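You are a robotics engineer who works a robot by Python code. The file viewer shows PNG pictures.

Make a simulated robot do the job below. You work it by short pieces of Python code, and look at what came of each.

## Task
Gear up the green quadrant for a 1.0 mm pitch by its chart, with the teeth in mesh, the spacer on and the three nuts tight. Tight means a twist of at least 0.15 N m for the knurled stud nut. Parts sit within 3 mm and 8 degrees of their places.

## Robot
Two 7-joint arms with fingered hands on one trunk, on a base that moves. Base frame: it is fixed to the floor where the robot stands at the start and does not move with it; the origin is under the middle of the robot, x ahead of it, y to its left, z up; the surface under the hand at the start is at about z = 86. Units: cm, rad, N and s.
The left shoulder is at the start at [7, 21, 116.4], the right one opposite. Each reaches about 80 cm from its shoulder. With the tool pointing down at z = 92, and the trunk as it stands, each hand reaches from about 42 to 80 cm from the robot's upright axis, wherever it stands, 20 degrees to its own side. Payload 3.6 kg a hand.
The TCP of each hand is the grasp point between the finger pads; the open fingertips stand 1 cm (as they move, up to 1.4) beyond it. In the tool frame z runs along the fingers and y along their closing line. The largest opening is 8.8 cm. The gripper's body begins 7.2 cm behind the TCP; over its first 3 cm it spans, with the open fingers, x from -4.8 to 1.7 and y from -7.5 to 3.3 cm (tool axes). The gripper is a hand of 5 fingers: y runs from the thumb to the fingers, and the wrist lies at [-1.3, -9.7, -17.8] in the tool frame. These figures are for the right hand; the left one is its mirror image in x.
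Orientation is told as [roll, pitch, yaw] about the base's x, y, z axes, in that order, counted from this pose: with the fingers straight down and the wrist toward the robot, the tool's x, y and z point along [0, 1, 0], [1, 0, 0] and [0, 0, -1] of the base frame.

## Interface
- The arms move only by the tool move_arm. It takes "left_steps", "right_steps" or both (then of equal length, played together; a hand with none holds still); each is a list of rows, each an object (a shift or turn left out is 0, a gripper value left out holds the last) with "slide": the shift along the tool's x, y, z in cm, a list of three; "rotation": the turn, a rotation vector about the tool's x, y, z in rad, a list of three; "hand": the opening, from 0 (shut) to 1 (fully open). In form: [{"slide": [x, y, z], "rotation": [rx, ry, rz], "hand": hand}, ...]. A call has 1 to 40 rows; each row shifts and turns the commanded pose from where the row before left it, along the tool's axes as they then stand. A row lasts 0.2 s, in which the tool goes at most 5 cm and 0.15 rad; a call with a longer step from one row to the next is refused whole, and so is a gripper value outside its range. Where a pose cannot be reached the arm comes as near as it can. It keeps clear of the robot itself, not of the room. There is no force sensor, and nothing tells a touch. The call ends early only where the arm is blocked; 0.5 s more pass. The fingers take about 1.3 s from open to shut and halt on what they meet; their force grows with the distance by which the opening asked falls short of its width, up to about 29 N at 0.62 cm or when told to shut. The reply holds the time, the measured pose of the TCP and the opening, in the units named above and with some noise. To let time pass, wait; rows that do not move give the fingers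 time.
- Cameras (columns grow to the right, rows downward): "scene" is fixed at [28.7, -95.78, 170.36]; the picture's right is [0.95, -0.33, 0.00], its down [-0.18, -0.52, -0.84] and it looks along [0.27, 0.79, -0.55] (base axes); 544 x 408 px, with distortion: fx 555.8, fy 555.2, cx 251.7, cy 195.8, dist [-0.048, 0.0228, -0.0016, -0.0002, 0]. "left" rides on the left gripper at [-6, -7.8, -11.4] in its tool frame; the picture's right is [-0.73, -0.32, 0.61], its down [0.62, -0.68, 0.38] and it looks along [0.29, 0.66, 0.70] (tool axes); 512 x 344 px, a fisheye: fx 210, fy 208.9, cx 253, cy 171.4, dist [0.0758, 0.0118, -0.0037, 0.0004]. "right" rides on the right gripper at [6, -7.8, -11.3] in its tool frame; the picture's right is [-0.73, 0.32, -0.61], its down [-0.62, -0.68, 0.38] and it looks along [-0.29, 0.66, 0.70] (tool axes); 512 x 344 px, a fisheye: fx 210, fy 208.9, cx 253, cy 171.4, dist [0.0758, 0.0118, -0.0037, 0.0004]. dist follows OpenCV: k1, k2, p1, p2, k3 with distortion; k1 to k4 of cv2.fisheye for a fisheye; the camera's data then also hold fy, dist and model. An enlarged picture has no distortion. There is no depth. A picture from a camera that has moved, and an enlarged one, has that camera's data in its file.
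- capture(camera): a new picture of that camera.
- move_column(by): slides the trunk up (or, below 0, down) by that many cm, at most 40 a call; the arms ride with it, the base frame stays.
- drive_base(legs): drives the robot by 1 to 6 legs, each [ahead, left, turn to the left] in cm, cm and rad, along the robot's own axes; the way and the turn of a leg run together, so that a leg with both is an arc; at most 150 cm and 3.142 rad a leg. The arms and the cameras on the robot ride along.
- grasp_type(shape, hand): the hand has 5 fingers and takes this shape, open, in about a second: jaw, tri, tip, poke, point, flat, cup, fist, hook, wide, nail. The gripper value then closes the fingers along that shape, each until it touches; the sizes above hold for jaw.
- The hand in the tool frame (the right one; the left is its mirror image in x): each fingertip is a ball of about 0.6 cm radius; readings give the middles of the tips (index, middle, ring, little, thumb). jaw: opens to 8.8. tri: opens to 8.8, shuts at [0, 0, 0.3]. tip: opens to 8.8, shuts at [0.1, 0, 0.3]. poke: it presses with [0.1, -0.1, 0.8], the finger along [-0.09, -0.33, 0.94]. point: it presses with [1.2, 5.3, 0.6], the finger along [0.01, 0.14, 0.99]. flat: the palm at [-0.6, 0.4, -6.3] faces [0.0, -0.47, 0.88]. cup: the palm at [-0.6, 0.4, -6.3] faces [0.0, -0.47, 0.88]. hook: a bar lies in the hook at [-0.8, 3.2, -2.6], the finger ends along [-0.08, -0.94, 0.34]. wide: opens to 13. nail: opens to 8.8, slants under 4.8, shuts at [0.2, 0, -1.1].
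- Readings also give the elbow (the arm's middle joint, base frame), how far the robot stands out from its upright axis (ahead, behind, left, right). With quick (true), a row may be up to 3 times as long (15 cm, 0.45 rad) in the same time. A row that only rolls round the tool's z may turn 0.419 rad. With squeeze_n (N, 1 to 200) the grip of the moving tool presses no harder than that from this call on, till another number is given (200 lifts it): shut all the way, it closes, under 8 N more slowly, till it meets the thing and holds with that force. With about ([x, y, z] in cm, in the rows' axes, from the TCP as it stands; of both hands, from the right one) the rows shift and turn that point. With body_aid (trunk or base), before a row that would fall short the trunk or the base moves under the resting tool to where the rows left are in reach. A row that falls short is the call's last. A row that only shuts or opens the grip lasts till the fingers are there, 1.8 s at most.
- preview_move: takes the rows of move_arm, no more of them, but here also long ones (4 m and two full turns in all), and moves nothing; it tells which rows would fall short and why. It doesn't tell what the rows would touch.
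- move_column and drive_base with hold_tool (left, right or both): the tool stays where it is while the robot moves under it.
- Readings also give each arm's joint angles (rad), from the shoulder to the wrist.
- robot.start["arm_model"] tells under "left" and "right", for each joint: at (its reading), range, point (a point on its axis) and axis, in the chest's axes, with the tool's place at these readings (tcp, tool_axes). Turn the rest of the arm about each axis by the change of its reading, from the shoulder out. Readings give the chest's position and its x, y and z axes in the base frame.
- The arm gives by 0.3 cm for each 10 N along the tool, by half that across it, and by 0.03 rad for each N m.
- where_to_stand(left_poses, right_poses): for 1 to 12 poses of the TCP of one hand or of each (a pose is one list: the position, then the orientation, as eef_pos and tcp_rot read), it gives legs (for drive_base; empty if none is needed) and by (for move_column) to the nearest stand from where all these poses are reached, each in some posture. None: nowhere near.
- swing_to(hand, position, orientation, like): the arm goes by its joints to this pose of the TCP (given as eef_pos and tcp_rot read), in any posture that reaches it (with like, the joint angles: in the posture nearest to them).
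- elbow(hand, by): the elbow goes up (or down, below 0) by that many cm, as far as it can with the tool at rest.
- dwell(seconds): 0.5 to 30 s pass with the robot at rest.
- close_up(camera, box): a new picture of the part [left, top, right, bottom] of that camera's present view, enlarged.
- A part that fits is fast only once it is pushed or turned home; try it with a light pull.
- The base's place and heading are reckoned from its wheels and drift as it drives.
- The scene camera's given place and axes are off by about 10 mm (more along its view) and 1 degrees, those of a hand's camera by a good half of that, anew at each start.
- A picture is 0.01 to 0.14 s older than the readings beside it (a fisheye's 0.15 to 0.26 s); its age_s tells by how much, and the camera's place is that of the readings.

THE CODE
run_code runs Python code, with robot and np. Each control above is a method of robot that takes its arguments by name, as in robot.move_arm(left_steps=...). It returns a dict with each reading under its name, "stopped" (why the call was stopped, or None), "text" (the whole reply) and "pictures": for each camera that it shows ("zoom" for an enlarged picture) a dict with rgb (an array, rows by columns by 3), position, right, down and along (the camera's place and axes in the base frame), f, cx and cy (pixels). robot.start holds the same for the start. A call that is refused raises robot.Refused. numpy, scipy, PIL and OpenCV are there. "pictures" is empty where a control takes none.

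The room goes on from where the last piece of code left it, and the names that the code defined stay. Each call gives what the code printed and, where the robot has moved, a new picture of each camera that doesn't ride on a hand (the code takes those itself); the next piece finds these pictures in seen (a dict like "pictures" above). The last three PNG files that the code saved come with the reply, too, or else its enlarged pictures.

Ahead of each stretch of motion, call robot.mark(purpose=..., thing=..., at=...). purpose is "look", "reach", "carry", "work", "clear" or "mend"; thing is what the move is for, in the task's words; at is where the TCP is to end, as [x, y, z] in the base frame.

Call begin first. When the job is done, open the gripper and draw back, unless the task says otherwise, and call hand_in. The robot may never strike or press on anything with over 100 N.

Request:
begin()

```text
The code runs in /workdir/runs/start0.
clock: 0.0
left_eef_pos: [41.26, 22.26, 116.02]
left_tcp_rot: [0.001, 0.001, 0.001]
left_gripper_width: 8.75
left_shape: jaw
left_fingertips: [[-0.43, 4.92, 0.23], [0.92, 5.0, 0.27], [2.27, 5.05, 0.04], [3.53, 4.82, -1.62], [0.0, -4.99, 0.12]]
left_joint angles: [-0.099, 2.197, 0.578, 2.288, 1.756, -1.086, 1.066]
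left_elbow: [11.56, 44.9, 135.28]
right_eef_pos: [56.62, -16.38, 121.65]
right_tcp_rot: [-0.001, 0.002, -0.001]
right_gripper_width: 8.77
right_shape: jaw
right_fingertips: [[0.53, 4.95, 0.16], [-0.8, 5.0, 0.3], [-2.28, 5.05, 0.0], [-3.68, 4.74, -1.56], [-0.06, -5.0, -0.01]]
right_joint angles: [2.438, 0.632, -2.066, 1.593, 1.752, -1.21, 0.885]
right_elbow: [24.95, -37.01, 135.61]
trunk travel left (down, up): [-70.0, 24.0]
robot x, y, heading: [-0.34, -0.15, 0.002]
stands out: [63.0, 26.7, 52.6, 44.7]
chest position: [0.34, 0.07, 116.45]
chest axes: [[1.0, 0.0, -0.0022], [0.0, 1.0, -0.0003], [0.0022, 0.0003, 1.0]]
at 0 s; pictures: scene
```

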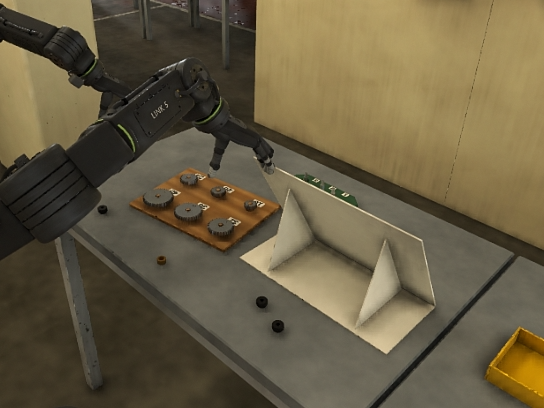

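```python
from PIL import Image
import cv2
def save(p,name,scale=1):
    im=Image.fromarray(p['rgb'])
    if scale!=1: im=im.resize((int(im.width*scale),int(im.height*scale)),Image.LANCZOS)
    im.save(name)
print(robot.start.keys())
print(robot.start['arm_model'])
P={}
for c in ['scene','left','right']:
    r=robot.capture(camera=c)
    p=r['pictures'][c]; P[c]=p
    print(c,{k:v for k,v in p.items() if k!='rgb'})
    save(p,c+'.png',2)
```

```text
dict_keys(['stopped', 'text', 'clock', 'left_eef_pos', 'left_tcp_rot', 'left_gripper_width', 'left_shape', 'left_fingertips', 'left_joint angles', 'left_elbow', 'right_eef_pos', 'right_tcp_rot', 'right_gripper_width', 'right_shape', 'right_fingertips', 'right_joint angles', 'right_elbow', 'trunk travel left (down, up)', 'robot x, y, heading', 'stands out', 'chest position', 'chest axes', 'pictures', 'arm_model'])
{'left': {'at': [-0.09948, 2.19702, 0.57753, 2.28848, 1.75598, -1.08507, 1.06709], 'range': [[-1.15192, 2.96706], [-0.40143, 2.56563], [-2.56563, 2.56563], [0.03491, 2.51327], [-2.86234, 2.86234], [-1.41372, 1.41372], [-3.00197, 3.00197]], 'point': [[6.74, 14.2, 0.03], [6.74, 20.99, 0.04], [7.27, 28.45, 5.41], [11.04, 44.91, 18.98], [18.65, 38.86, 19.89], [30.99, 23.54, 17.64], [34.32, 23.54, 13.27]], 'axis': [[0.0, -1.0, -0.0003], [0.9953, 0.0, -0.0971], [-0.0569, -0.8101, -0.5836], [0.4774, 0.4913, -0.7285], [-0.6231, 0.7738, 0.1135], [-0.6968, -0.4834, -0.53], [-0.605, -0.0008, 0.7962]], 'slides': [False, False, False, False, False, False, False], 'tcp': [40.75, 22.29, -0.1], 'tool_axes': [[-0.0011, 1.0, 0.0001], [1.0, 0.0011, 0.004], [0.004, 0.0002, -1.0]]}, 'right': {'at': [2.43892, 0.63146, -2.06595, 1.59331, 1.75249, -1.20951, 0.88453], 'range': [[-1.15192, 2.96706], [-0.40143, 2.56563], [-2.56563, 2.56563],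 [0.03491, 2.51327], [-2.86234, 2.86234], [-1.41372, 1.41372], [-3.00197, 3.00197]], 'point': [[6.74, -14.27, 0.02], [6.74, -21.07, 0.02], [11.53, -26.5, 5.7], [24.74, -37.11, 19.21], [32.69, -32.05, 21.73], [46.28, -17.72, 23.26], [49.6, -17.72, 18.88]], 'axis': [[0.0, -1.0, -0.0003], [0.7645, 0.0002, -0.6446], [0.5203, -0.5905, 0.6169], [-0.4919, 0.3833, 0.7817], [0.6862, 0.7233, 0.0772], [0.6159, -0.6341, 0.4674], [0.6046, 0.0001, -0.7965]], 'slides': [False, False, False, False, False, False, False], 'tcp': [56.03, -16.46, 5.51], 'tool_axes': [[0.0004, 1.0, 0.0004], [1.0, -0.0004, 0.0035], [0.0035, 0.0004, -1.0]]}}
scene {'position': array([ 28.7 , -95.78, 170.36]), 'right': array([ 0.9455, -0.3256,  0.    ]), 'down': array([-0.1787, -0.5189, -0.8359]), 'along': array([ 0.2722,  0.7904, -0.5488]), 'f': 555.8, 'cx': 251.7, 'cy': 195.8, 'fy': 555.2, 'dist': array([-0.048 ,  0.0228, -0.0016, -0.0002,  0.    ]), 'model': 'radial', 'age_s': 0.102}
left {'position': array([ 33.71,  16.27, 127.5 ]), 'right': array([-0.3222, -0.7271, -0.6062]), 'down': array([-0.6824,  0.6222, -0.3836]), 'along': array([ 0.6561,  0.2902, -0.6966]), 'f': 210.0, 'cx': 253.0, 'cy': 171.4, 'fy': 208.9, 'dist': array([ 0.0758,  0.0118, -0.0037,  0.0004]), 'model': 'fisheye', 'age_s': 0.195}
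right {'position': array([ 48.91, -10.37, 133.08]), 'right': array([ 0.3236, -0.7261,  0.6068]), 'down': array([-0.6821, -0.6234, -0.3824]), 'along': array([ 0.6558, -0.2901, -0.6969]), 'f': 210.0, 'cx': 253.0, 'cy': 171.4, 'fy': 208.9, 'dist': array([ 0.0758,  0.0118, -0.0037,  0.0004]), 'model': 'fisheye', 'age_s': 0.206}
at 0 s; pictures: scene.png, left.png, right.png
```

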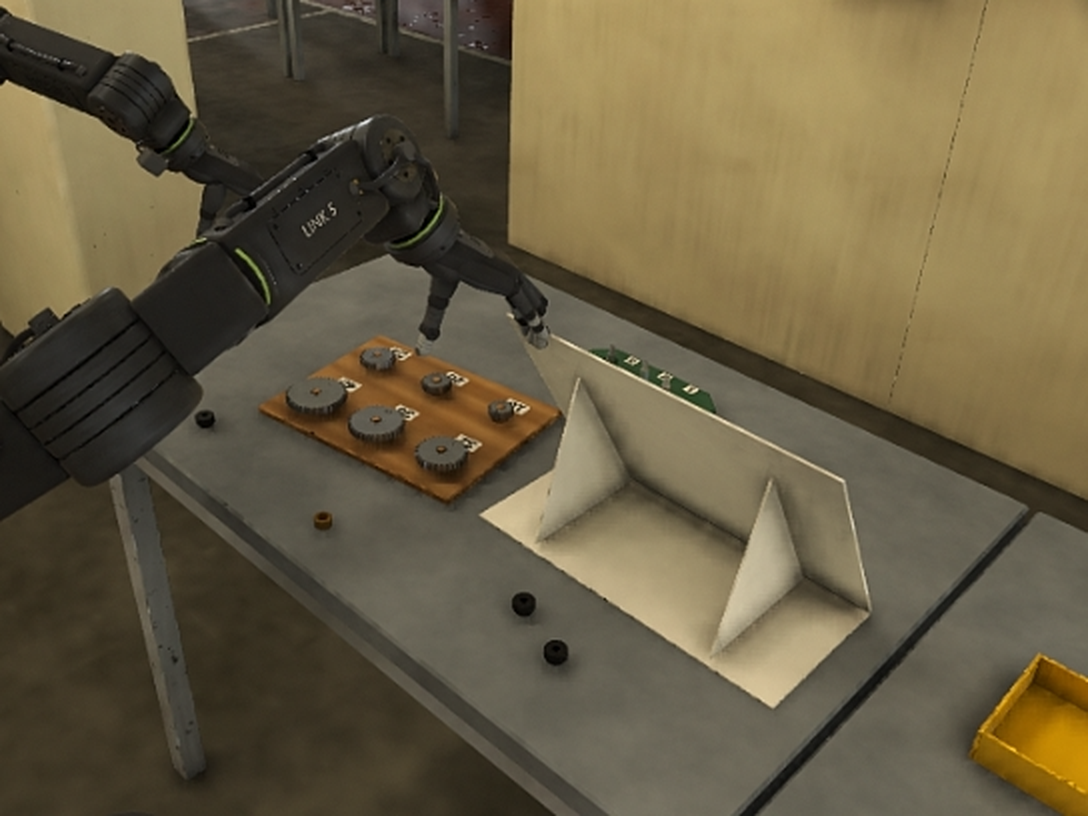

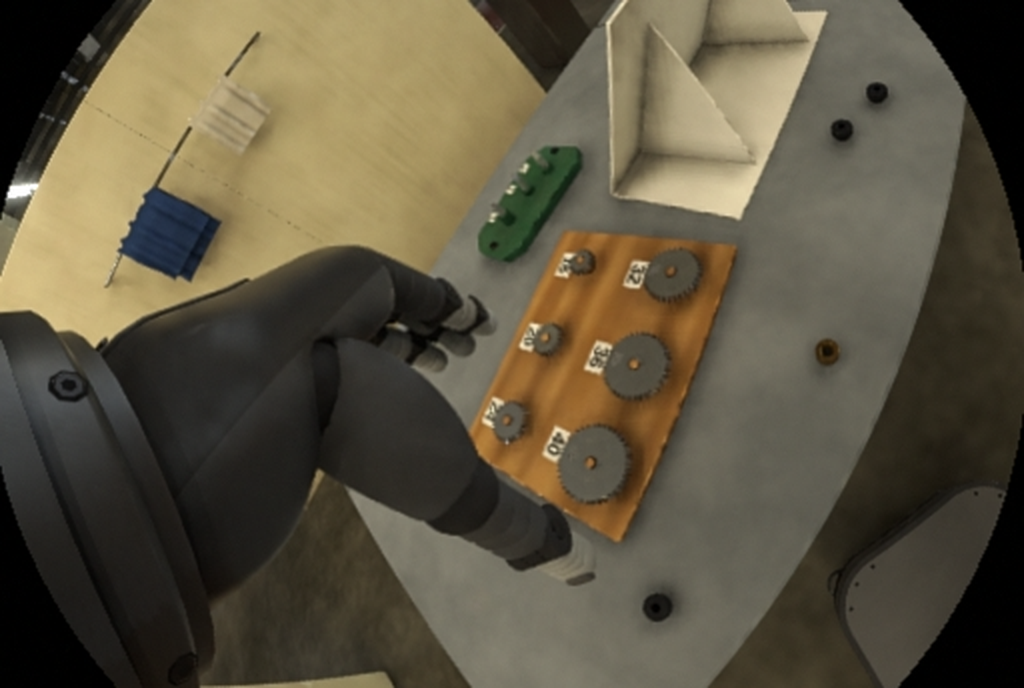

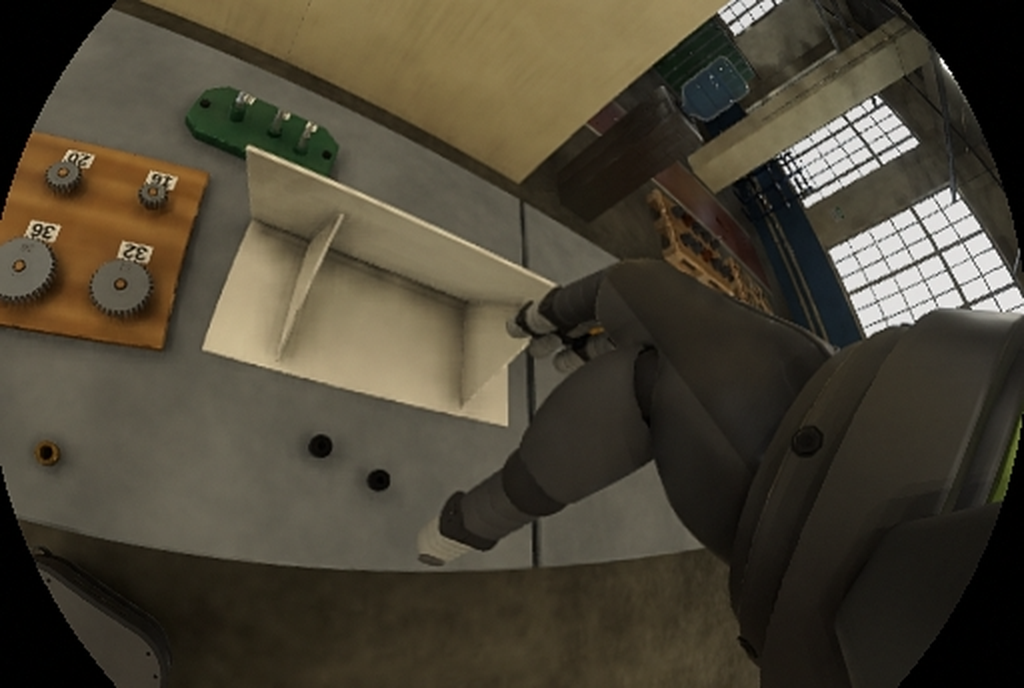

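```python
def zoom(cam,box,name):
    r=robot.close_up(camera=cam,box=box)
    p=r['pictures']['zoom']
    save(p,name)
    return p
z1=zoom('right',[85,30,180,100],'z1.png')
z2=zoom('left',[230,60,310,140],'z2.png')
z3=zoom('scene',[280,160,370,220],'z3.png')
print({k:v for k,v in z1.items() if k!='rgb'}, z1['rgb'].shape)
```

```text
{'position': array([ 48.91, -10.37, 133.08]), 'right': array([ 0.3236, -0.7261,  0.6068]), 'down': array([-0.6821, -0.6234, -0.3824]), 'along': array([ 0.6558, -0.2901, -0.6969]), 'f': 685.7, 'cx': 765.7, 'cy': 704.6, 'age_s': 0.206} (512, 512, 3)
at 0 s; pictures: z1.png, z2.png, z3.png
```

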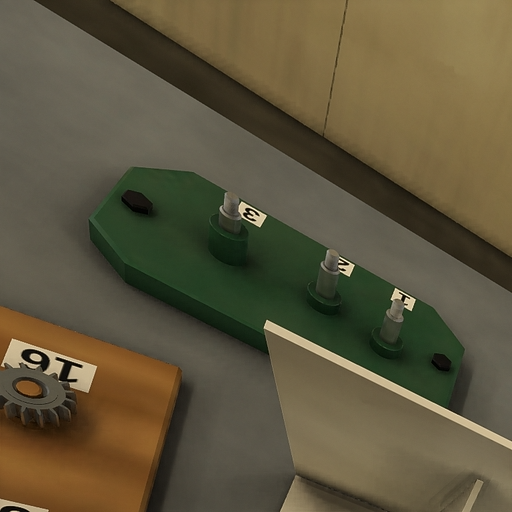

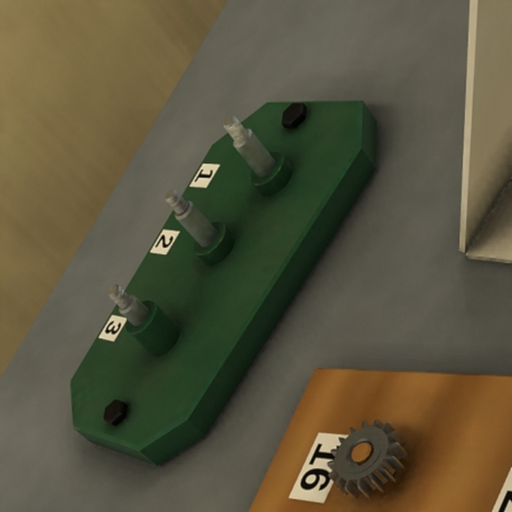

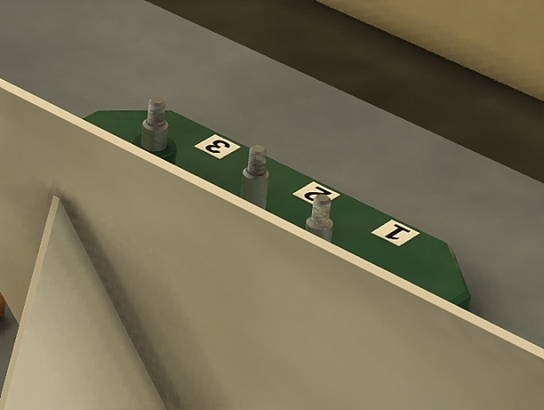

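```python
from scipy.spatial.transform import Rotation as Rot
from scipy.optimize import least_squares
def ray(p,u,v):
    fy=p.get('fy',p['f'])
    m=p.get('model')
    K=np.array([[p['f'],0,p['cx']],[0,fy,p['cy']],[0,0,1.]])
    pt=np.array([[[u,v]]],float)
    if m=='fisheye':
        x=(u-p['cx'])/p['f']; y=(v-p['cy'])/fy
        td=np.hypot(x,y); th=td; k=p['dist']
        for i in range(20):
            f=th*(1+k[0]*th**2+k[1]*th**4+k[2]*th**6+k[3]*th**8)-td
            df=1+3*k[0]*th**2+5*k[1]*th**4+7*k[2]*th**6+9*k[3]*th**8
            th-=f/df
        d=np.array([np.sin(th)*x/max(td,1e-9),np.sin(th)*y/max(td,1e-9),np.cos(th)])
    elif m=='radial':
        x,y=cv2.undistortPoints(pt,K,np.array(p['dist'],float))[0,0]; d=np.array([x,y,1])
    else:
        d=np.array([(u-p['cx'])/p['f'],(v-p['cy'])/fy,1])
    w=d[0]*p['right']+d[1]*p['down']+d[2]*p['along']
    return np.array(p['position'],float),w/np.linalg.norm(w)
def proj(p,X):
    X=np.array(X,float)-p['position']
    c=np.array([X@p['right'],X@p['down'],X@p['along']]).T
    c=np.atleast_2d(c)
    fy=p.get('fy',p['f']); m=p.get('model')
    if m=='fisheye':
        r=np.hypot(c[:,0],c[:,1]); th=np.arctan2(r,c[:,2]); k=p['dist']
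        td=th*(1+k[0]*th**2+k[1]*th**4+k[2]*th**6+k[3]*th**8)
        x=td*c[:,0]/r; y=td*c[:,1]/r
    else:
        x=c[:,0]/c[:,2]; y=c[:,1]/c[:,2]
        if m=='radial':
            k1,k2,p1,p2,k3=p['dist']; r2=x*x+y*y; s=1+k1*r2+k2*r2*r2+k3*r2**3
            x,y=x*s+2*p1*x*y+p2*(r2+2*x*x), y*s+p1*(r2+2*y*y)+2*p2*x*y
    o=np.stack([x*p['f']+p['cx'],y*fy+p['cy']],1)
    return o[0] if np.ndim(X)==1 else o
def onz(p,u,v,z):
    o,d=ray(p,u,v); return o+d*(z-o[2])/d[2]
def tri(*obs):
    A=np.zeros((3,3));b=np.zeros(3);R=[]
    for p,u,v in obs:
        o,d=ray(p,u,v); M=np.eye(3)-np.outer(d,d); A+=M;b+=M@o;R.append((o,M))
    X=np.linalg.solve(A,b)
    return X.round(2),[round(float(np.linalg.norm(M@(X-o))),2) for o,M in R]
np.set_printoptions(suppress=True,precision=3,linewidth=150)
for n,a,b,c in [('s3',(231,196),(116,290),(157,102)),('s2',(332,254),(172,196),(258,150)),('s1',(398,303),(232,123),(322,200))]:
    print(n,tri((z1,*a),(z2,*b),(z3,*c)), tri((z1,*a),(z2,*b)))
S,L,R_=P['scene'],P['left'],P['right']
h=lambda *a:[x/2-0.25 for x in a]
print('spacer',tri((S,*h(322,518)),(L,*h(827,351)),(R_,*h(47,453))))
print('nutA',tri((S,*h(523,601)),(L,*h(842,129)),(R_,*h(320,446))))
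print('nutB',tri((S,*h(555,649)),(L,*h(877,92)),(R_,*h(378,480))))
print('nutC',tri((S,*h(205,417)),(L,*h(657,606))))
print('g16',tri((S,*h(502,406)),(L,*h(579,262)),(R_,*h(152,191))))
print('g20',tri((S,*h(437,379)),(L,*h(544,338)),(R_,*h(63,173))))
print('g24',tri((S,*h(378,354)),(L,*h(507,420))))
print('g32',tri((S,*h(442,449)),(L,*h(670,271)),(R_,*h(120,284))))
print('g36',tri((S,*h(377,420)),(L,*h(634,364)),(R_,*h(18,266))))
print('g40',tri((S,*h(316,392)),(L,*h(591,463))))
print('chart top L',tri((S,*h(508,314)),(L,*h(607,22)),(R_,*h(248,147))))
print('chart top R',tri((S,*h(846,480)),(R_,*h(556,286))))
print('foot corner',tri((S,*h(479,515)),(L,*h(741,218)),(R_,*h(203,349))))
print('foot corner2',tri((S,*h(774,708)),(L,*h(827,12)),(R_,*h(508,426))))
z4=zoom('left',[235,110,375,270],'z4.png')
z5=zoom('scene',[125,160,285,260],'z5.png')
z6=zoom('scene',[245,285,295,340],'z6.png')
```

```text
s3 (array([86.04, 21.35, 94.74]), [1.65, 1.01, 2.19]) (array([89.35, 22.46, 93.58]), [0.07, 0.07])
s2 (array([88.58, 16.38, 94.61]), [1.49, 1.08, 2.13]) (array([91.73, 17.19, 93.62]), [0.02, 0.02])
s1 (array([89.49, 11.98, 94.53]), [1.42, 1.07, 2.13]) (array([92.42, 12.55, 93.71]), [0.02, 0.02])
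spacer (array([43.86,  5.5 , 87.54]), [2.68, 1.11, 1.66])
nutA (array([ 60.65, -15.11,  88.65]), [2.36, 1.01, 1.43])
nutB (array([ 61.28, -22.52,  88.56]), [2.26, 1.04, 1.38])
nutC (array([32.6 , 30.61, 87.59]), [1.99, 1.99])
g16 (array([69.59, 17.77, 90.76]), [2.45, 0.98, 1.66])
g20 (array([63.63, 26.31, 90.89]), [2.67, 1.07, 1.82])
g24 (array([56.21, 34.03, 91.85]), [1.76, 1.76])
g32 (array([59.79, 11.1 , 90.59]), [2.58, 1.05, 1.59])
g36 (array([53.98, 20.12, 90.16]), [2.7, 1.08, 1.66])
g40 (array([46.85, 28.36, 90.8 ]), [1.92, 1.92])
chart top L (array([ 64.6 ,   2.51, 113.22]), [1.98, 1.16, 1.31])
chart top R (array([ 88.79, -25.2 , 103.71]), [0.37, 0.37])
foot corner (array([61.2 ,  0.86, 87.83]), [2.6, 0.97, 1.66])
foot corner2 (array([ 78.52, -35.43,  87.62]), [2.12, 1.24, 1.11])
at 0 s; pictures: z4.png, z5.png, z6.png
```

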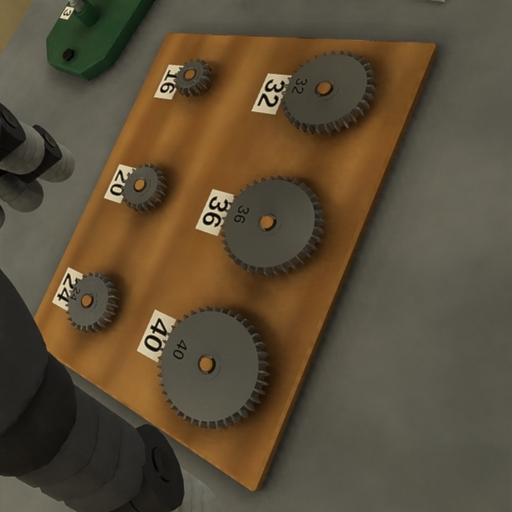

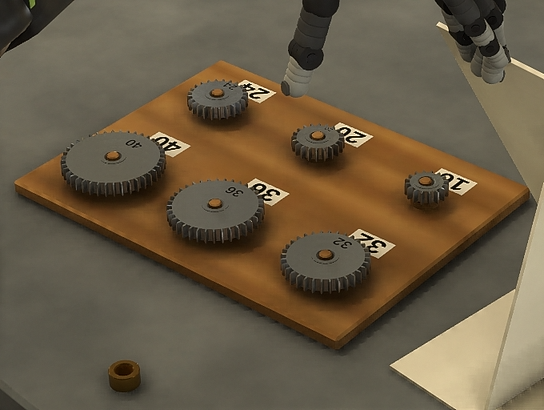

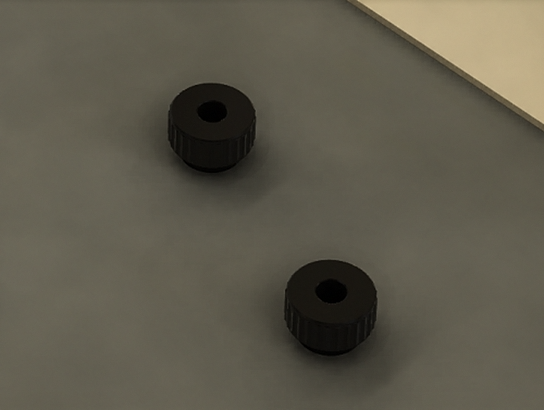

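```python
def onzs(p,pts,z): 
    for q in pts: print(q,onz(p,*q,z))
print('table edges (scene)')
onzs(S,[h(135,462),h(600,815),h(1028,510),h(740,812),h(390,255),h(540,285),h(310,282)],86)
print('wall foot')
onzs(S,[h(510,243),h(1087,492),h(800,372)],0)
print('leg foot'); onzs(S,[h(190,778)],0)
print('left cam table'); onzs(L,[h(965,100),h(900,370),h(710,686),h(460,686),h(350,490),h(430,272),h(545,92)],86)
print('right cam table'); onzs(R_,[h(25,522),h(300,565),h(530,568),h(520,200),h(120,12),h(300,90)],86)
print('right wall foot');onzs(R_,[h(520,180),h(160,8)],0)
for n,b,c in [('spacer',h(827,351),h(47,453)),('nA',h(842,129),h(320,446)),('nB',h(877,92),h(378,480)),('g16',h(579,262),h(152,191)),('g20',h(544,338),h(63,173)),('g32',h(670,271),h(120,284)),('g36',h(634,364),h(18,266)),('ctl',h(607,22),h(248,147)),('foot',h(741,218),h(203,349)),('foot2',h(827,12),h(508,426)),('foot3',h(614,195),h(253,219))]:
    print(n,tri((L,*b),(R_,*c)))
z7=zoom('scene',[0,0,272,204],'z7.png')
z8=zoom('left',[380,220,512,344],'z8.png')
```

```text
table edges (scene)
[67.25, 230.75] [21.051 25.617 86.   ]
[299.75, 407.25] [ 56.431 -41.224  86.   ]
[513.75, 254.75] [121.613 -19.28   86.   ]
[369.75, 405.75] [ 68.218 -45.037  86.   ]
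[194.75, 127.25] [66.061 72.333 86.   ]
[269.75, 142.25] [86.388 53.754 86.   ]
[154.75, 140.75] [51.294 66.979 86.   ]
wall foot
[254.75, 121.25] [146.321 239.177   0.   ]
[543.25, 245.75] [235.238  59.473   0.   ]
[399.75, 185.75] [197.283 131.723   0.   ]
leg foot
[94.75, 388.75] [16.526 45.96   0.   ]
left cam table
[482.25, 49.75] [ 55.032 -31.199  86.   ]
[449.75, 184.75] [39.641  0.962 86.   ]
[354.75, 342.75] [25.966 30.093 86.   ]
[229.75, 342.75] [34.542 58.2   86.   ]
[174.75, 244.75] [70.296 72.748 86.   ]
[214.75, 135.75] [100.553  41.664  86.   ]
[272.25, 45.75] [122.566   0.015  86.   ]
right cam table
[12.25, 260.75] [39.316  3.861 86.   ]
[149.75, 282.25] [ 50.895 -19.957  86.   ]
[264.75, 283.75] [ 63.779 -47.527  86.   ]
[259.75, 99.75] [127.842 -18.51   86.   ]
[59.75, 5.75] [93.417 57.215 86.   ]
[149.75, 44.75] [107.018  24.909  86.   ]
right wall foot
[259.75, 89.75] [290.103 -25.877   0.   ]
[79.75, 3.75] [194.187 175.236   0.   ]
spacer (array([45.21,  5.39, 87.92]), [0.38, 0.38])
nA (array([ 61.55, -14.89,  89.53]), [0.31, 0.31])
nB (array([ 61.92, -21.96,  89.87]), [0.36, 0.36])
g16 (array([71.77, 18.35, 89.95]), [0.1, 0.1])
g20 (array([65.96, 27.3 , 89.72]), [0.04, 0.04])
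g32 (array([61.4 , 11.25, 90.35]), [0.13, 0.13])
g36 (array([55.53, 20.34, 89.95]), [0.19, 0.19])
ctl (array([ 66.52,   2.53, 113.03]), [0.27, 0.27])
foot (array([62.63,  0.88, 87.93]), [0.3, 0.3])
foot2 (array([ 77.88, -33.78,  89.93]), [0.15, 0.15])
foot3 (array([79.37,  8.68, 87.9 ]), [0.09, 0.09])
at 0 s; pictures: z7.png, z8.png
```

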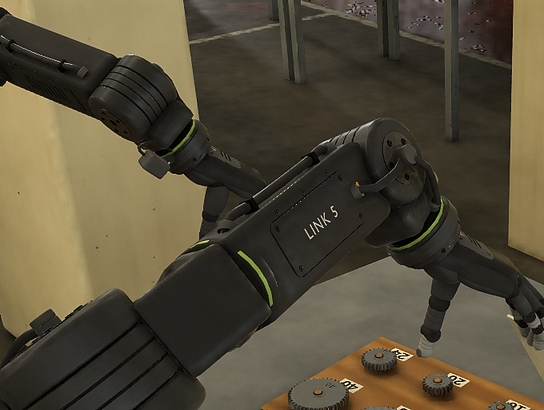

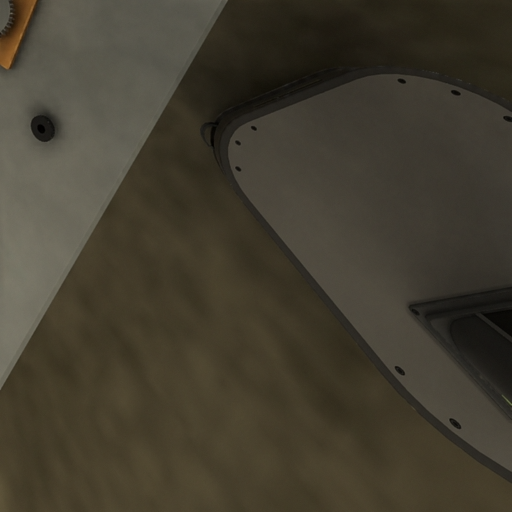

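```python
for z in (15,20,25,30,35):
    print(z,[onz(z8,*q,z)[:2].round(1) for q in [(228,135),(390,72),(410,307),(510,290),(510,400),(400,395),(510,470)]])
zr=zoom('right',[0,250,110,344],'zr.png')
zl=zoom('left',[440,230,512,344],'zl.png')
print(onz(L,*h(390,675),0),onz(L,*h(200,686),0))
AM=robot.start['arm_model']
def fk(side,q,full=False):
    m=AM[side]; R=np.eye(3); t=np.zeros(3); pts=[];axs=[]
    for i in range(7):
        a=np.array(m['axis'][i]);a=a/np.linalg.norm(a); p=np.array(m['point'][i])
        pts.append(R@p+t); axs.append(R@a)
        Ri=Rot.from_rotvec(a*(q[i]-m['at'][i])).as_matrix()
        t=R@(p-Ri@p)+t; R=R@Ri
    X=R@np.array(m['tcp'])+t; T=R@np.array(m['tool_axes']).T
    return (X,T,np.array(pts),np.array(axs)) if full else (X,T)
R0=np.array([[0,1,0],[1,0,0],[0,0,-1.]]).T
def Rrpy(rpy): return Rot.from_euler('xyz',rpy).as_matrix()@R0
print(fk('left',AM['left']['at']))
print(fk('left',np.zeros(7),True))
print(robot.where_to_stand(left_poses=[[91.7,17.2,92,0,0,0.0],[91.7,17.2,92,0,0,-0.9],[91.7,17.2,92,0,0,0.7],[45.2,5.4,87,0,0,0],[33,31,87,0,0,0.3],[61.5,-15,87,0,0,-0.5],[62,-22,87,0,0,-0.5]]))
```

```text
15 [array([19.1, 13.7]), array([ 19.1, -19.7]), array([-8.5,  9.9]), array([-8.5, -3.4]), array([-17.7,   8.4]), array([-16.5,  20.8]), array([-23.1,  15.2])]
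20 [array([19.7, 13.8]), array([ 19.8, -18.1]), array([-6.6, 10.1]), array([-6.6, -2.5]), array([-15.5,   8.8]), array([-14.2,  20.6]), array([-20.5,  15.3])]
25 [array([20.4, 13.9]), array([ 20.4, -16.5]), array([-4.7, 10.4]), array([-4.8, -1.7]), array([-13.2,   9.1]), array([-12. ,  20.4]), array([-18. ,  15.3])]
30 [array([21., 14.]), array([ 21.1, -14.9]), array([-2.8, 10.7]), array([-2.9, -0.8]), array([-10.9,   9.5]), array([-9.8, 20.2]), array([-15.5,  15.4])]
35 [array([21.7, 14.1]), array([ 21.7, -13.3]), array([-1., 11.]), array([-1. ,  0.1]), array([-8.6,  9.8]), array([-7.5, 20. ]), array([-13. ,  15.4])]
[ 48.942 184.705   0.   ] [ 79.76  465.911   0.   ]
(array([40.75, 22.29, -0.1 ]), array([[-0.001,  1.   ,  0.004],
       [ 1.   ,  0.001,  0.   ],
       [ 0.   ,  0.004, -1.   ]]))
(array([  3.947,  19.762, -79.79 ]), array([[ 0. ,  0.8, -0.6],
       [ 1. ,  0. ,  0. ],
       [ 0. , -0.6, -0.8]]), array([[  6.74 ,  14.2  ,   0.03 ],
       [  6.739,  20.99 ,   0.04 ],
       [  6.766,  20.99 ,  -9.167],
       [  9.719,  20.996, -30.628],
       [  6.829,  21.001, -39.955],
       [  6.869,  21.009, -59.755],
       [  6.888,  21.015, -65.249]]), array([[ 0.   , -1.   , -0.   ],
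       [ 1.   , -0.   ,  0.002],
       [-0.002, -0.   ,  1.   ],
       [-0.   , -1.   , -0.   ],
       [-0.002, -0.   ,  1.   ],
       [-0.   , -1.   , -0.   ],
       [-0.002, -0.   ,  1.   ]]))
{'stopped': None, 'text': 'legs: [[45.0, -15.0, 0.0]]\nby: 10.0', 'legs': [[45.0, -15.0, 0.0]], 'by': 10.0, 'pictures': {}}
at 0 s; pictures: scene, zr.png, zl.png
```

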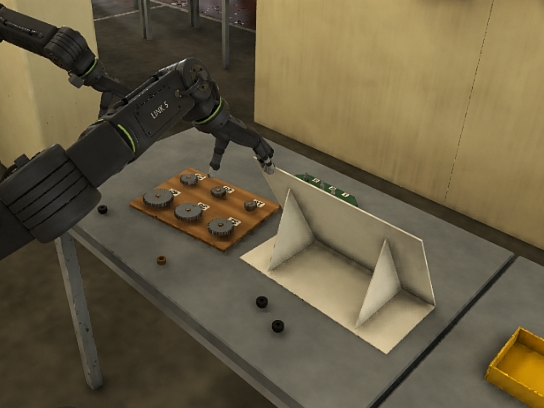

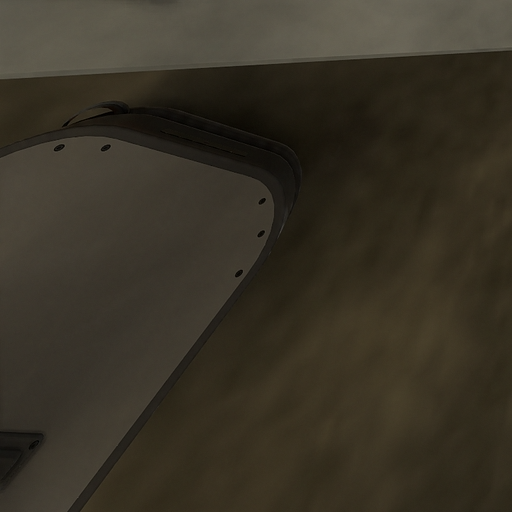

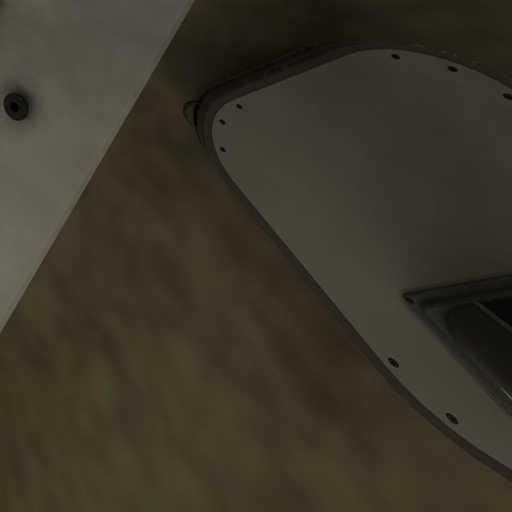

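```python
def ik(side,X,T,q0,margin=0.05,it=60):
    m=AM[side]; lo=np.array(m['range'])[:,0]+margin; hi=np.array(m['range'])[:,1]-margin
    q=np.clip(np.array(q0,float),lo,hi)
    for k in range(it):
        x,t,pts,axs=fk(side,q,True)
        e=np.r_[(X-x)/20,Rot.from_matrix(T@t.T).as_rotvec()]
        if np.linalg.norm(e)<2e-3: return q,True
        J=np.r_[np.cross(axs,x-pts).T/20,axs.T]
        act=np.ones(7,bool)
        for _ in range(3):
            Ja=J*act
            dq=Ja.T@np.linalg.solve(Ja@Ja.T+1e-3*np.eye(6),e)
            bad=((q+dq>hi)&(q>=hi-1e-6))|((q+dq<lo)&(q<=lo+1e-6))
            if not bad.any():break
            act&=~bad
        dq*=min(1,0.4/np.abs(dq).max())
        q=np.clip(q+dq,lo,hi)
    return q,False
def yawrange(side,X,y0):
    q,ok=ik(side,np.array(X,float),Rrpy([0,0,y0]),AM[side]['at'],it=100)
    if not ok: return None
    out=[]
    for s in (-1,1):
        qq=q;y=y0
        while abs(y-y0)<3.3:
            q2,ok=ik(side,np.array(X,float),Rrpy([0,0,y+s*0.1]),qq,it=25)
            if not ok:break
            y+=s*0.1;qq=q2
        out.append(round(y,2))
    return out,q.round(2)
import time
t0=time.time()
for dz in (-14,-24,-36):
  for D in (25,35,45,52,58,64):
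    print(dz,D,yawrange('left',[6.74+D,21,dz],-0.2))
print(time.time()-t0)
```

```text
-14 25 None
-14 35 ([-2.4, 0.8], array([-0.42,  2.17,  0.41,  2.43,  1.2 , -0.78,  1.25]))
-14 45 ([-1.9, 0.7], array([-0.66,  2.36,  0.53,  2.05,  1.38, -0.62,  1.06]))
-14 52 ([-1.4, 0.6], array([-0.83,  2.47,  0.62,  1.74,  1.6 , -0.58,  0.82]))
-14 58 ([-0.6, 0.0], array([-1.05,  2.52,  0.84,  1.43,  1.71, -0.68,  0.58]))
-14 64 None
-24 25 None
-24 35 ([-2.7, 0.7], array([-0.82,  2.17,  0.43,  2.42,  0.67, -0.78,  1.59]))
-24 45 ([-1.5, 0.6], array([-0.94,  2.38,  0.52,  2.03,  0.9 , -0.56,  1.44]))
-24 52 ([-0.9, 0.1], array([-1.04,  2.52,  0.56,  1.73,  1.2 , -0.44,  1.18]))
-24 58 None
-24 64 None
-36 25 None
-36 35 None
-36 45 None
-36 52 None
-36 58 None
-36 64 None
1.7283644676208496
at 0 s; pictures: none, as the robot has not moved
```

```python
rng=np.random.default_rng(0)
def allik(side,X,T,n=25):
    m=AM[side]; r=np.array(m['range']); out=[]
    for i in range(n):
        q,ok=ik(side,np.array(X,float),T,rng.uniform(r[:,0],r[:,1]),it=40)
        if ok: out.append(q)
    return out
def yr_from(side,X,y0,q):
    out=[]
    for s in (-1,1):
        qq=q;y=y0
        while abs(y-y0)<3.3:
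            q2,ok=ik(side,np.array(X,float),Rrpy([0,0,y+s*0.1]),qq,it=20)
            if not ok:break
            y+=s*0.1;qq=q2
        out.append(round(y,2))
    return out
t0=time.time()
for dz in (-14,-24,-36):
  for D in (25,35,45,52,58,64):
    X=[6.74+D,21,dz]
    sol=allik('left',X,Rrpy([0,0,-0.2]),14)
    br={}
    for q in sol:
        key=(q[0]>0.9,q[4]>0)
        if key not in br: br[key]=(yr_from('left',X,-0.2,q),q.round(1))
    print(dz,D,list(br.values()))
print(time.time()-t0)
```

```text
-14 25 []
-14 35 [([-0.7, 1.2], array([ 2.6,  1.1, -2.5,  2.4, -1.9,  0.9, -2. ])), ([-2.4, 1.2], array([ 1.4,  1.3, -1.2,  2.4,  1.1, -1.4,  1. ])), ([-2.4, 0.8], array([-1.1,  1.9,  1.2,  2.4,  1.2, -1.2,  1.1]))]
-14 45 [([-2.0, 0.7], array([-1.1,  2.1,  1.1,  2. ,  1.3, -1. ,  0.9])), ([-2.0, 1.2], array([ 2.4,  0.9, -2.5,  2. ,  1.4, -0.7,  1. ])), ([-0.6, 0.7], array([-0.6,  2.5,  0.4,  2. , -1.7,  0.4, -2. ])), ([-0.6, 1.2], array([ 2.4,  0.9, -2.5,  2. , -1.8,  0.7, -2.1]))]
-14 52 [([-1.7, 1.2], array([ 2.2,  0.8, -2.3,  1.7,  1.5, -0.7,  0.8])), ([-0.5, 1.2], array([ 2.2,  0.8, -2.4,  1.7, -1.6,  0.7, -2.3]))]
-14 58 [([-1.4, 1.2], array([ 2.1,  0.6, -2.2,  1.4,  1.7, -0.7,  0.6])), ([-0.4, 0.0], array([-1.1,  2.5,  0.9,  1.4, -1.5,  0.7, -2.6])), ([-0.4, 1.2], array([ 2.2,  0.6, -2.4,  1.4, -1.3,  0.6, -2.6]))]
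code6:17: RuntimeWarning: divide by zero encountered in scalar divide
  dq*=min(1,0.4/np.abs(dq).max())
-14 64 [([-0.9, 1.1], array([ 1.3,  0.4, -0.8,  1. ,  0.9, -1.3,  0.2])), ([-0.2, 1.1], array([ 1.7,  0.5, -1.8,  1. , -1.6,  0.9, -2.8]))]
-24 25 []
-24 35 [([-0.8, 1.5], array([ 0.6,  1.2, -0.8,  2.4, -2.4,  1.3, -2.2])), ([-2.7, 0.7], array([-1.1,  2. ,  0.8,  2.4,  0.8, -0.9,  1.3])), ([-2.9, 1.5], array([ 1.3,  1.3, -1.6,  2.4,  0.8, -1.1,  1.1])), ([-0.8, 1.5], array([ 2.2,  1.1, -2.5,  2.4, -2.4,  0.9, -1.7]))]
-24 45 [([-0.7, 0.6], array([-0.9,  2.5,  0.4,  2. , -2.3,  0.4, -1.5])), ([-2.2, 1.5], array([ 0.8,  0.9, -0.8,  2. ,  0.8, -1.3,  0.7])), ([-0.7, 1.5], array([ 1.7,  1. , -1.9,  2. , -2.2,  0.9, -2.1])), ([-2.2, 1.5], array([ 1.6,  1. , -1.9,  2. ,  0.9, -0.9,  1. ]))]
-24 52 [([-0.5, 0.1], array([-1.1,  2.4,  0.7,  1.7, -1.9,  0.5, -2. ])), ([-0.5, 1.4], array([ 2.1,  0.7, -2.5,  1.7, -1.9,  0.5, -2. ])), ([-0.9, 0.1], array([-1. ,  2.5,  0.6,  1.7,  1.2, -0.4,  1.2]))]
-24 58 [([-0.4, 1.4], array([ 1.6,  0.7, -1.7,  1.4, -1.9,  0.8, -2.5])), ([-1.5, 1.4], array([ 1.3,  0.7, -1.3,  1.4,  1. , -1. ,  0.5]))]
-24 64 [([-0.9, 0.1], array([ 1.1, -0.3,  0.7,  1. ,  2.8,  1.3,  2.5])), ([-0.2, 1.1], array([ 1.2,  0.5, -0.9,  1. , -2.3,  1.1, -3. ]))]
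-36 25 []
-36 35 [([-3.5, 1.2], array([-0. ,  0.7, -0.3,  2.2,  0.4, -1.3,  0.4])), ([-0.9, 3.1], array([-0. ,  0.8, -0.4,  2.2, -2.7,  1.2, -2.6]))]
-36 45 [([-2.4, 1.8], array([ 0.6,  0.9, -0.9,  1.9,  0.6, -1. ,  0.7])), ([-0.7, 1.8], array([ 1.8,  0.8, -2.5,  1.9, -2.7,  0.6, -1.5]))]
-36 52 [([-1.8, 1.7], array([ 0.6,  0.6, -0.7,  1.6,  0.6, -1.1,  0.4])), ([-0.6, 1.7], array([ 1.3,  0.8, -1.8,  1.6, -2.3,  0.7, -2.2])), ([-1.8, 1.7], array([ 1. ,  0.8, -1.3,  1.6,  0.8, -0.9,  0.7]))]
-36 58 [([-1.2, -0.1], array([ 1.7, -0.3,  2.5,  1.2,  2.1,  0.6,  1.5])), ([-1.2, 1.5], array([ 0.7, -0.2,  0.5,  1.2, -0.1, -1.2, -0.6])), ([-0.4, 1.5], array([ 1.7,  0.5, -2.5,  1.2, -1.9,  0.3, -2.1]))]
-36 64 [([-0.6, 0.2], array([ 1.5, -0.2,  2.5,  0.7,  1.5,  0.5,  2. ])), ([-0.6, 0.8], array([ 0.9,  0.1, -0. ,  0.7,  0.2, -1. , -0.3])), ([-0.6, 0.8], array([ 1. , -0.2,  0.7,  0.7, -0.3, -1. , -0.6])), ([-0.6, -0.2], array([ 0.9,  0.1, -0.2,  0.7, -2.8,  1. ,  3. ]))]
9.811704635620117
at 0 s; pictures: none, as the robot has not moved
```

```python
def rows_between(p0,T0,p1,T1,n,hand=None):
    rv=Rot.from_matrix(T0.T@T1).as_rotvec(); rows=[]; T=T0
    for i in range(n):
        d=(np.array(p1)-p0)/n
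        r={'slide':[float(x) for x in T.T@d],'rotation':[float(x) for x in rv/n]}
        if hand is not None:r['hand']=hand
        rows.append(r); T=T@Rot.from_rotvec(rv/n).as_matrix()
    return rows
st=robot.start
def prev(side,poses):
    p=np.array(st[side+'_eef_pos']);T=Rrpy(st[side+'_tcp_rot']);rows=[]
    for X,y,n in poses:
        T1=Rrpy([0,0,y]); rows+=rows_between(p,T,np.array(X,float),T1,n); p=np.array(X,float);T=T1
    r=robot.preview_move(**{side+'_steps':rows}); return r
dzc=-18
stud=[56.4,-33.5,92+dzc]
for name,poses in [('stud yaw+',[(stud,-0.2,3),(stud,1.8,10)]),('stud yaw-',[(stud,-0.2,3),(stud,-2.2,10)]),
   ('spacer',[(stud,0,3),([10,-21.5,97+dzc],1.3,6),([10,-21.5,87+dzc],1.3,2)]),
   ('spacer0',[(stud,0,3),([10,-21.5,97+dzc],0.5,6),([10,-21.5,87+dzc],0.5,2)]),
   ('nutB',[(stud,0,3),([26.7,6,97+dzc],1.2,6),([26.7,6,87+dzc],1.2,2)]),
   ('nutC',[(stud,0,3),([-2,-46.7,97+dzc],-0.8,6),([-2,-46.7,87+dzc],-0.8,2)]),
   ('g40',[(stud,0,3),([13,-45,97+dzc],-0.4,6),([13,-45,89+dzc],-0.4,2)]),
   ('g32',[(stud,0,3),([26,-27.5,97+dzc],0,6),([26,-27.5,89+dzc],0,2)])]:
    print(name,prev('right',poses)['text'])
```

```text
stud yaw+ right hand would fall short: row 12, 13 (row 12: joint 6 at its end (1 is at the shoulder); short by 0.2 cm and 0.052 rad; the last pose is in reach with the trunk moved by -10.0 cm; with body_aid the robot looks for a place from which the rows are in reach)
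right fingertips at the last pose, as now bent (base frame): [[54.7, -28.8, 73.9], [56.1, -28.4, 73.8], [57.4, -28.1, 74.1], [58.7, -28.0, 75.7], [57.5, -38.4, 74.0]]
stud yaw- every row is in reach
right fingertips at the last pose, as now bent (base frame): [[53.9, -37.7, 73.8], [52.7, -37.0, 73.7], [51.5, -36.2, 74.0], [50.6, -35.3, 75.6], [59.3, -29.4, 74.0]]
spacer right hand would fall short: row 9 (row 9: joint 4 at its end (1 is at the shoulder); short by 6.8 cm and 0.175 rad; another posture of the arm reaches the last pose; with body_aid the robot looks for a place from which the rows are in reach)
right fingertips at the last pose, as now bent (base frame): [[10.8, -16.7, 68.8], [12.1, -16.9, 68.7], [13.5, -17.3, 69.0], [14.7, -17.8, 70.6], [8.6, -26.3, 68.8]]
spacer0 right hand would fall short: row 8, 9 (row 8: joint 4 at its end (1 is at the shoulder); short by 6.1 cm and 0.052 rad; another posture of the arm reaches the last pose; with body_aid the robot looks for a place from which the rows are in reach)
right fingertips at the last pose, as now bent (base frame): [[14.0, -18.7, 68.8], [14.8, -19.9, 68.7], [15.4, -21.1, 69.0], [15.9, -22.4, 70.6], [5.6, -23.9, 68.8]]
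nutB every row is in reach
right fingertips at the last pose, as now bent (base frame): [[27.9, 10.7, 68.8], [29.3, 10.3, 68.7], [30.6, 9.8, 69.0], [31.7, 9.2, 70.6], [24.8, 1.3, 68.9]]
nutC right hand would fall short: row 9, 10, 11 (row 9: joint 3, 7 at its end (1 is at the shoulder); short by 1.3 cm and 0.017 rad; another posture of the arm reaches the last pose; with body_aid the robot looks for a place from which the rows are in reach)
right fingertips at the last pose, as now bent (base frame): [[1.7, -49.9, 68.7], [0.8, -50.9, 68.6], [-0.2, -51.9, 68.9], [-1.3, -52.7, 70.5], [-5.5, -43.1, 68.8]]
g40 every row is in reach
right fingertips at the last pose, as now bent (base frame): [[17.7, -46.5, 70.7], [17.2, -47.8, 70.6], [16.7, -49.1, 70.9], [16.0, -50.2, 72.5], [8.3, -43.1, 70.8]]
g32 right hand would fall short: row 9 (row 9: joint 4 at its end (1 is at the shoulder); short by 1.8 cm and 0.0 rad; another posture of the arm reaches the last pose; with body_aid the robot looks for a place from which the rows are in reach)
right fingertips at the last pose, as now bent (base frame): [[30.8, -27.0, 70.8], [30.9, -28.4, 70.7], [30.9, -29.8, 71.0], [30.7, -31.1, 72.6], [20.9, -27.5, 70.9]]
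at 0 s; pictures: scene
```

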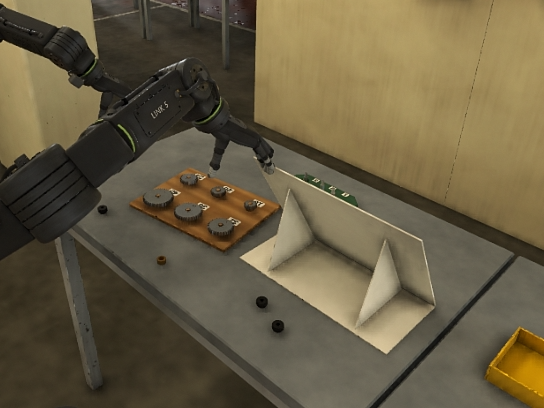

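```python
A0=np.radians(25.8); N_=np.array([np.cos(A0),np.sin(A0),0]); T_=np.array([-np.sin(A0),np.cos(A0),0])
nt=lambda X:(round(float(np.dot(X[:2],N_[:2])),1),round(float(np.dot(X[:2],T_[:2])),1))
W=lambda n,t,z:n*N_+t*T_+np.array([0,0,z])
items={'s1':(92,12.5,92),'s3':(89,22.5,92),'spacer':(45,5.4,87),'nA':(61.5,-15,87.5),'nB':(62,-22,87.5),'nC':(33.5,31,87.5),'g16':(71.8,18.3,89),'g20':(66,27.3,89),'g24':(59.5,35.5,89),'g32':(61.4,11.2,89),'g36':(55.5,20.3,89),'g40':(49,29,89)}
print({k:nt(np.array(v)) for k,v in items.items()})
q=np.zeros(7);q[3]=2.513;_,_,pts,_=fk('left',q,True);print('min wrist',np.linalg.norm(pts[5]-pts[1]))
q[3]=0.4;_,_,pts,_=fk('left',q,True);print('max wrist',np.linalg.norm(pts[5]-pts[1]))
def feas(X,base,H,ys):
    out=''
    Xc=np.array(X,float)-np.array([base[0],base[1],H])
    for y in ys:
        ok=False
        for seed in ([1.0,0.8,-1.0,1.8,0.8,-0.9,0.7],[0,0.8,-0.3,2.2,0.4,-1.,0.4],[1.8,0.9,-2,2,1,-0.8,1],[-0.6,0.9,0,2.2,0.2,-0.8,0.6]):
            q,o=ik('left',Xc,Rrpy([0,0,y]),seed,margin=0.08,it=25)
            if o and q[1]<1.45: ok=True;break
        out+='#' if ok else '.'
    return out
ys=np.arange(-2.4,1.81,0.3);print(ys)
import warnings;warnings.filterwarnings('ignore')
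for sn,stt,H in [(39,-20,138),(39,-24,138)]:
    b=W(sn,stt,0)[:2]-np.array([7,21]);print('base',b,nt(b),H)
    for k,v in items.items():
        print('%7s'%k,feas(v,b,H,ys),feas(np.array(v)+[0,0,7],b,H,ys))
```

```text
{'s1': (88.3, -28.8), 's3': (89.9, -18.5), 'spacer': (42.9, -14.7), 'nA': (48.8, -40.3), 'nB': (46.2, -46.8), 'nC': (43.7, 13.3), 'g16': (72.6, -14.8), 'g20': (71.3, -4.1), 'g24': (69.0, 6.1), 'g32': (60.2, -16.6), 'g36': (58.8, -5.9), 'g40': (56.7, 4.8)}
min wrist 24.0723244160743
max wrist 59.76128170941735
[-2.4 -2.1 -1.8 -1.5 -1.2 -0.9 -0.6 -0.3 -0.   0.3  0.6  0.9  1.2  1.5  1.8]
base [ 36.817 -22.032] (23.6, -35.9) 138
     s1 ....########### ...############
     s3 .....########## ....###########
 spacer ############### #....#####.....
     nA ############... ###########....
     nB ###########.... ###########....
     nC ...############ .......########
    g16 ############### #####..######..
    g20 ############### ###..##########
    g24 ...############ .##############
    g32 #####.########. ##...########..
    g36 ####.########## ..############.
    g40 ############### .....##########
base [ 38.558 -25.634] (23.6, -39.9) 138
     s1 ....########### ...############
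     s3 .....########## ....###########
 spacer ############### ......#.##.....
     nA ############... ############...
     nB ############... ###########....
     nC ....########### .......########
    g16 ############### ####..########.
    g20 .############## ###.###########
    g24 .....########## ....###########
    g32 #####.########. #...#########..
    g36 ############### ...###########.
    g40 ############### .....#########.
at 0 s; pictures: none, as the robot has not moved
```

```python
robot.mark(purpose="reach",thing="green quadrant and its chart",at=[77,3,138])
r=robot.move_column(by=22); print(r['text'])
r=robot.drive_base(legs=[[35.8,-19.4,0]]); print(r['text'])
P1={}
for c in ['scene','left','right']:
    P1[c]=robot.capture(camera=c)['pictures'][c]; save(P1[c],c+'.png',2)
```

```text
clock: 3.4
left_eef_pos: [41.25, 22.33, 138.13]
left_tcp_rot: [0.001, 0.002, 0.001]
left_gripper_width: 8.75
left_shape: jaw
left_fingertips: [[-0.43, 4.92, 0.23], [0.92, 5.0, 0.27], [2.27, 5.05, 0.04], [3.53, 4.82, -1.62], [0.0, -4.99, 0.12]]
left_joint angles: [-0.096, 2.197, 0.581, 2.283, 1.766, -1.091, 1.059]
left_elbow: [11.02, 44.86, 156.85]
right_eef_pos: [56.64, -16.52, 143.59]
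right_tcp_rot: [-0.001, 0.002, -0.001]
right_gripper_width: 8.77
right_shape: jaw
right_fingertips: [[0.53, 4.95, 0.16], [-0.8, 5.0, 0.3], [-2.28, 5.05, 0.0], [-3.68, 4.74, -1.56], [-0.06, -5.0, -0.01]]
right_joint angles: [2.442, 0.628, -2.065, 1.587, 1.758, -1.213, 0.88]
right_elbow: [24.85, -36.92, 157.61]
trunk travel left (down, up): [-92.0, 2.0]
robot x, y, heading: [-0.34, -0.15, 0.002]
stands out: [63.0, 26.7, 52.6, 44.7]
chest position: [0.39, 0.04, 138.1]
chest axes: [[1.0, 0.0, -0.0025], [0.0, 1.0, -0.0003], [0.0025, 0.0003, 1.0]]
clock: 6.6
left_eef_pos: [78.15, 2.82, 138.07]
left_tcp_rot: [0.001, 0.006, 0.003]
left_gripper_width: 8.75
left_shape: jaw
left_fingertips: [[-0.43, 4.92, 0.23], [0.92, 5.0, 0.27], [2.27, 5.05, 0.04], [3.53, 4.82, -1.62], [0.0, -4.99, 0.12]]
left_joint angles: [-0.098, 2.199, 0.581, 2.279, 1.766, -1.089, 1.058]
left_elbow: [48.1, 25.32, 157.2]
right_eef_pos: [93.55, -36.02, 143.46]
right_tcp_rot: [-0.001, 0.003, 0.001]
right_gripper_width: 8.77
right_shape: jaw
right_fingertips: [[0.53, 4.95, 0.16], [-0.8, 5.0, 0.3], [-2.28, 5.05, 0.0], [-3.68, 4.74, -1.56], [-0.06, -5.0, -0.01]]
right_joint angles: [2.442, 0.628, -2.065, 1.585, 1.759, -1.215, 0.878]
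right_elbow: [62.12, -56.71, 157.39]
trunk travel left (down, up): [-91.7, 2.3]
robot x, y, heading: [36.87, -19.36, 0.006]
stands out: [63.2, 26.7, 52.5, 44.7]
chest position: [37.31, -19.76, 138.22]
chest axes: [[1.0, 0.0022, -0.0036], [-0.0022, 1.0, 0.0001], [0.0036, -0.0001, 1.0]]
at 7 s; pictures: scene, scene.png, left.png, right.png
```

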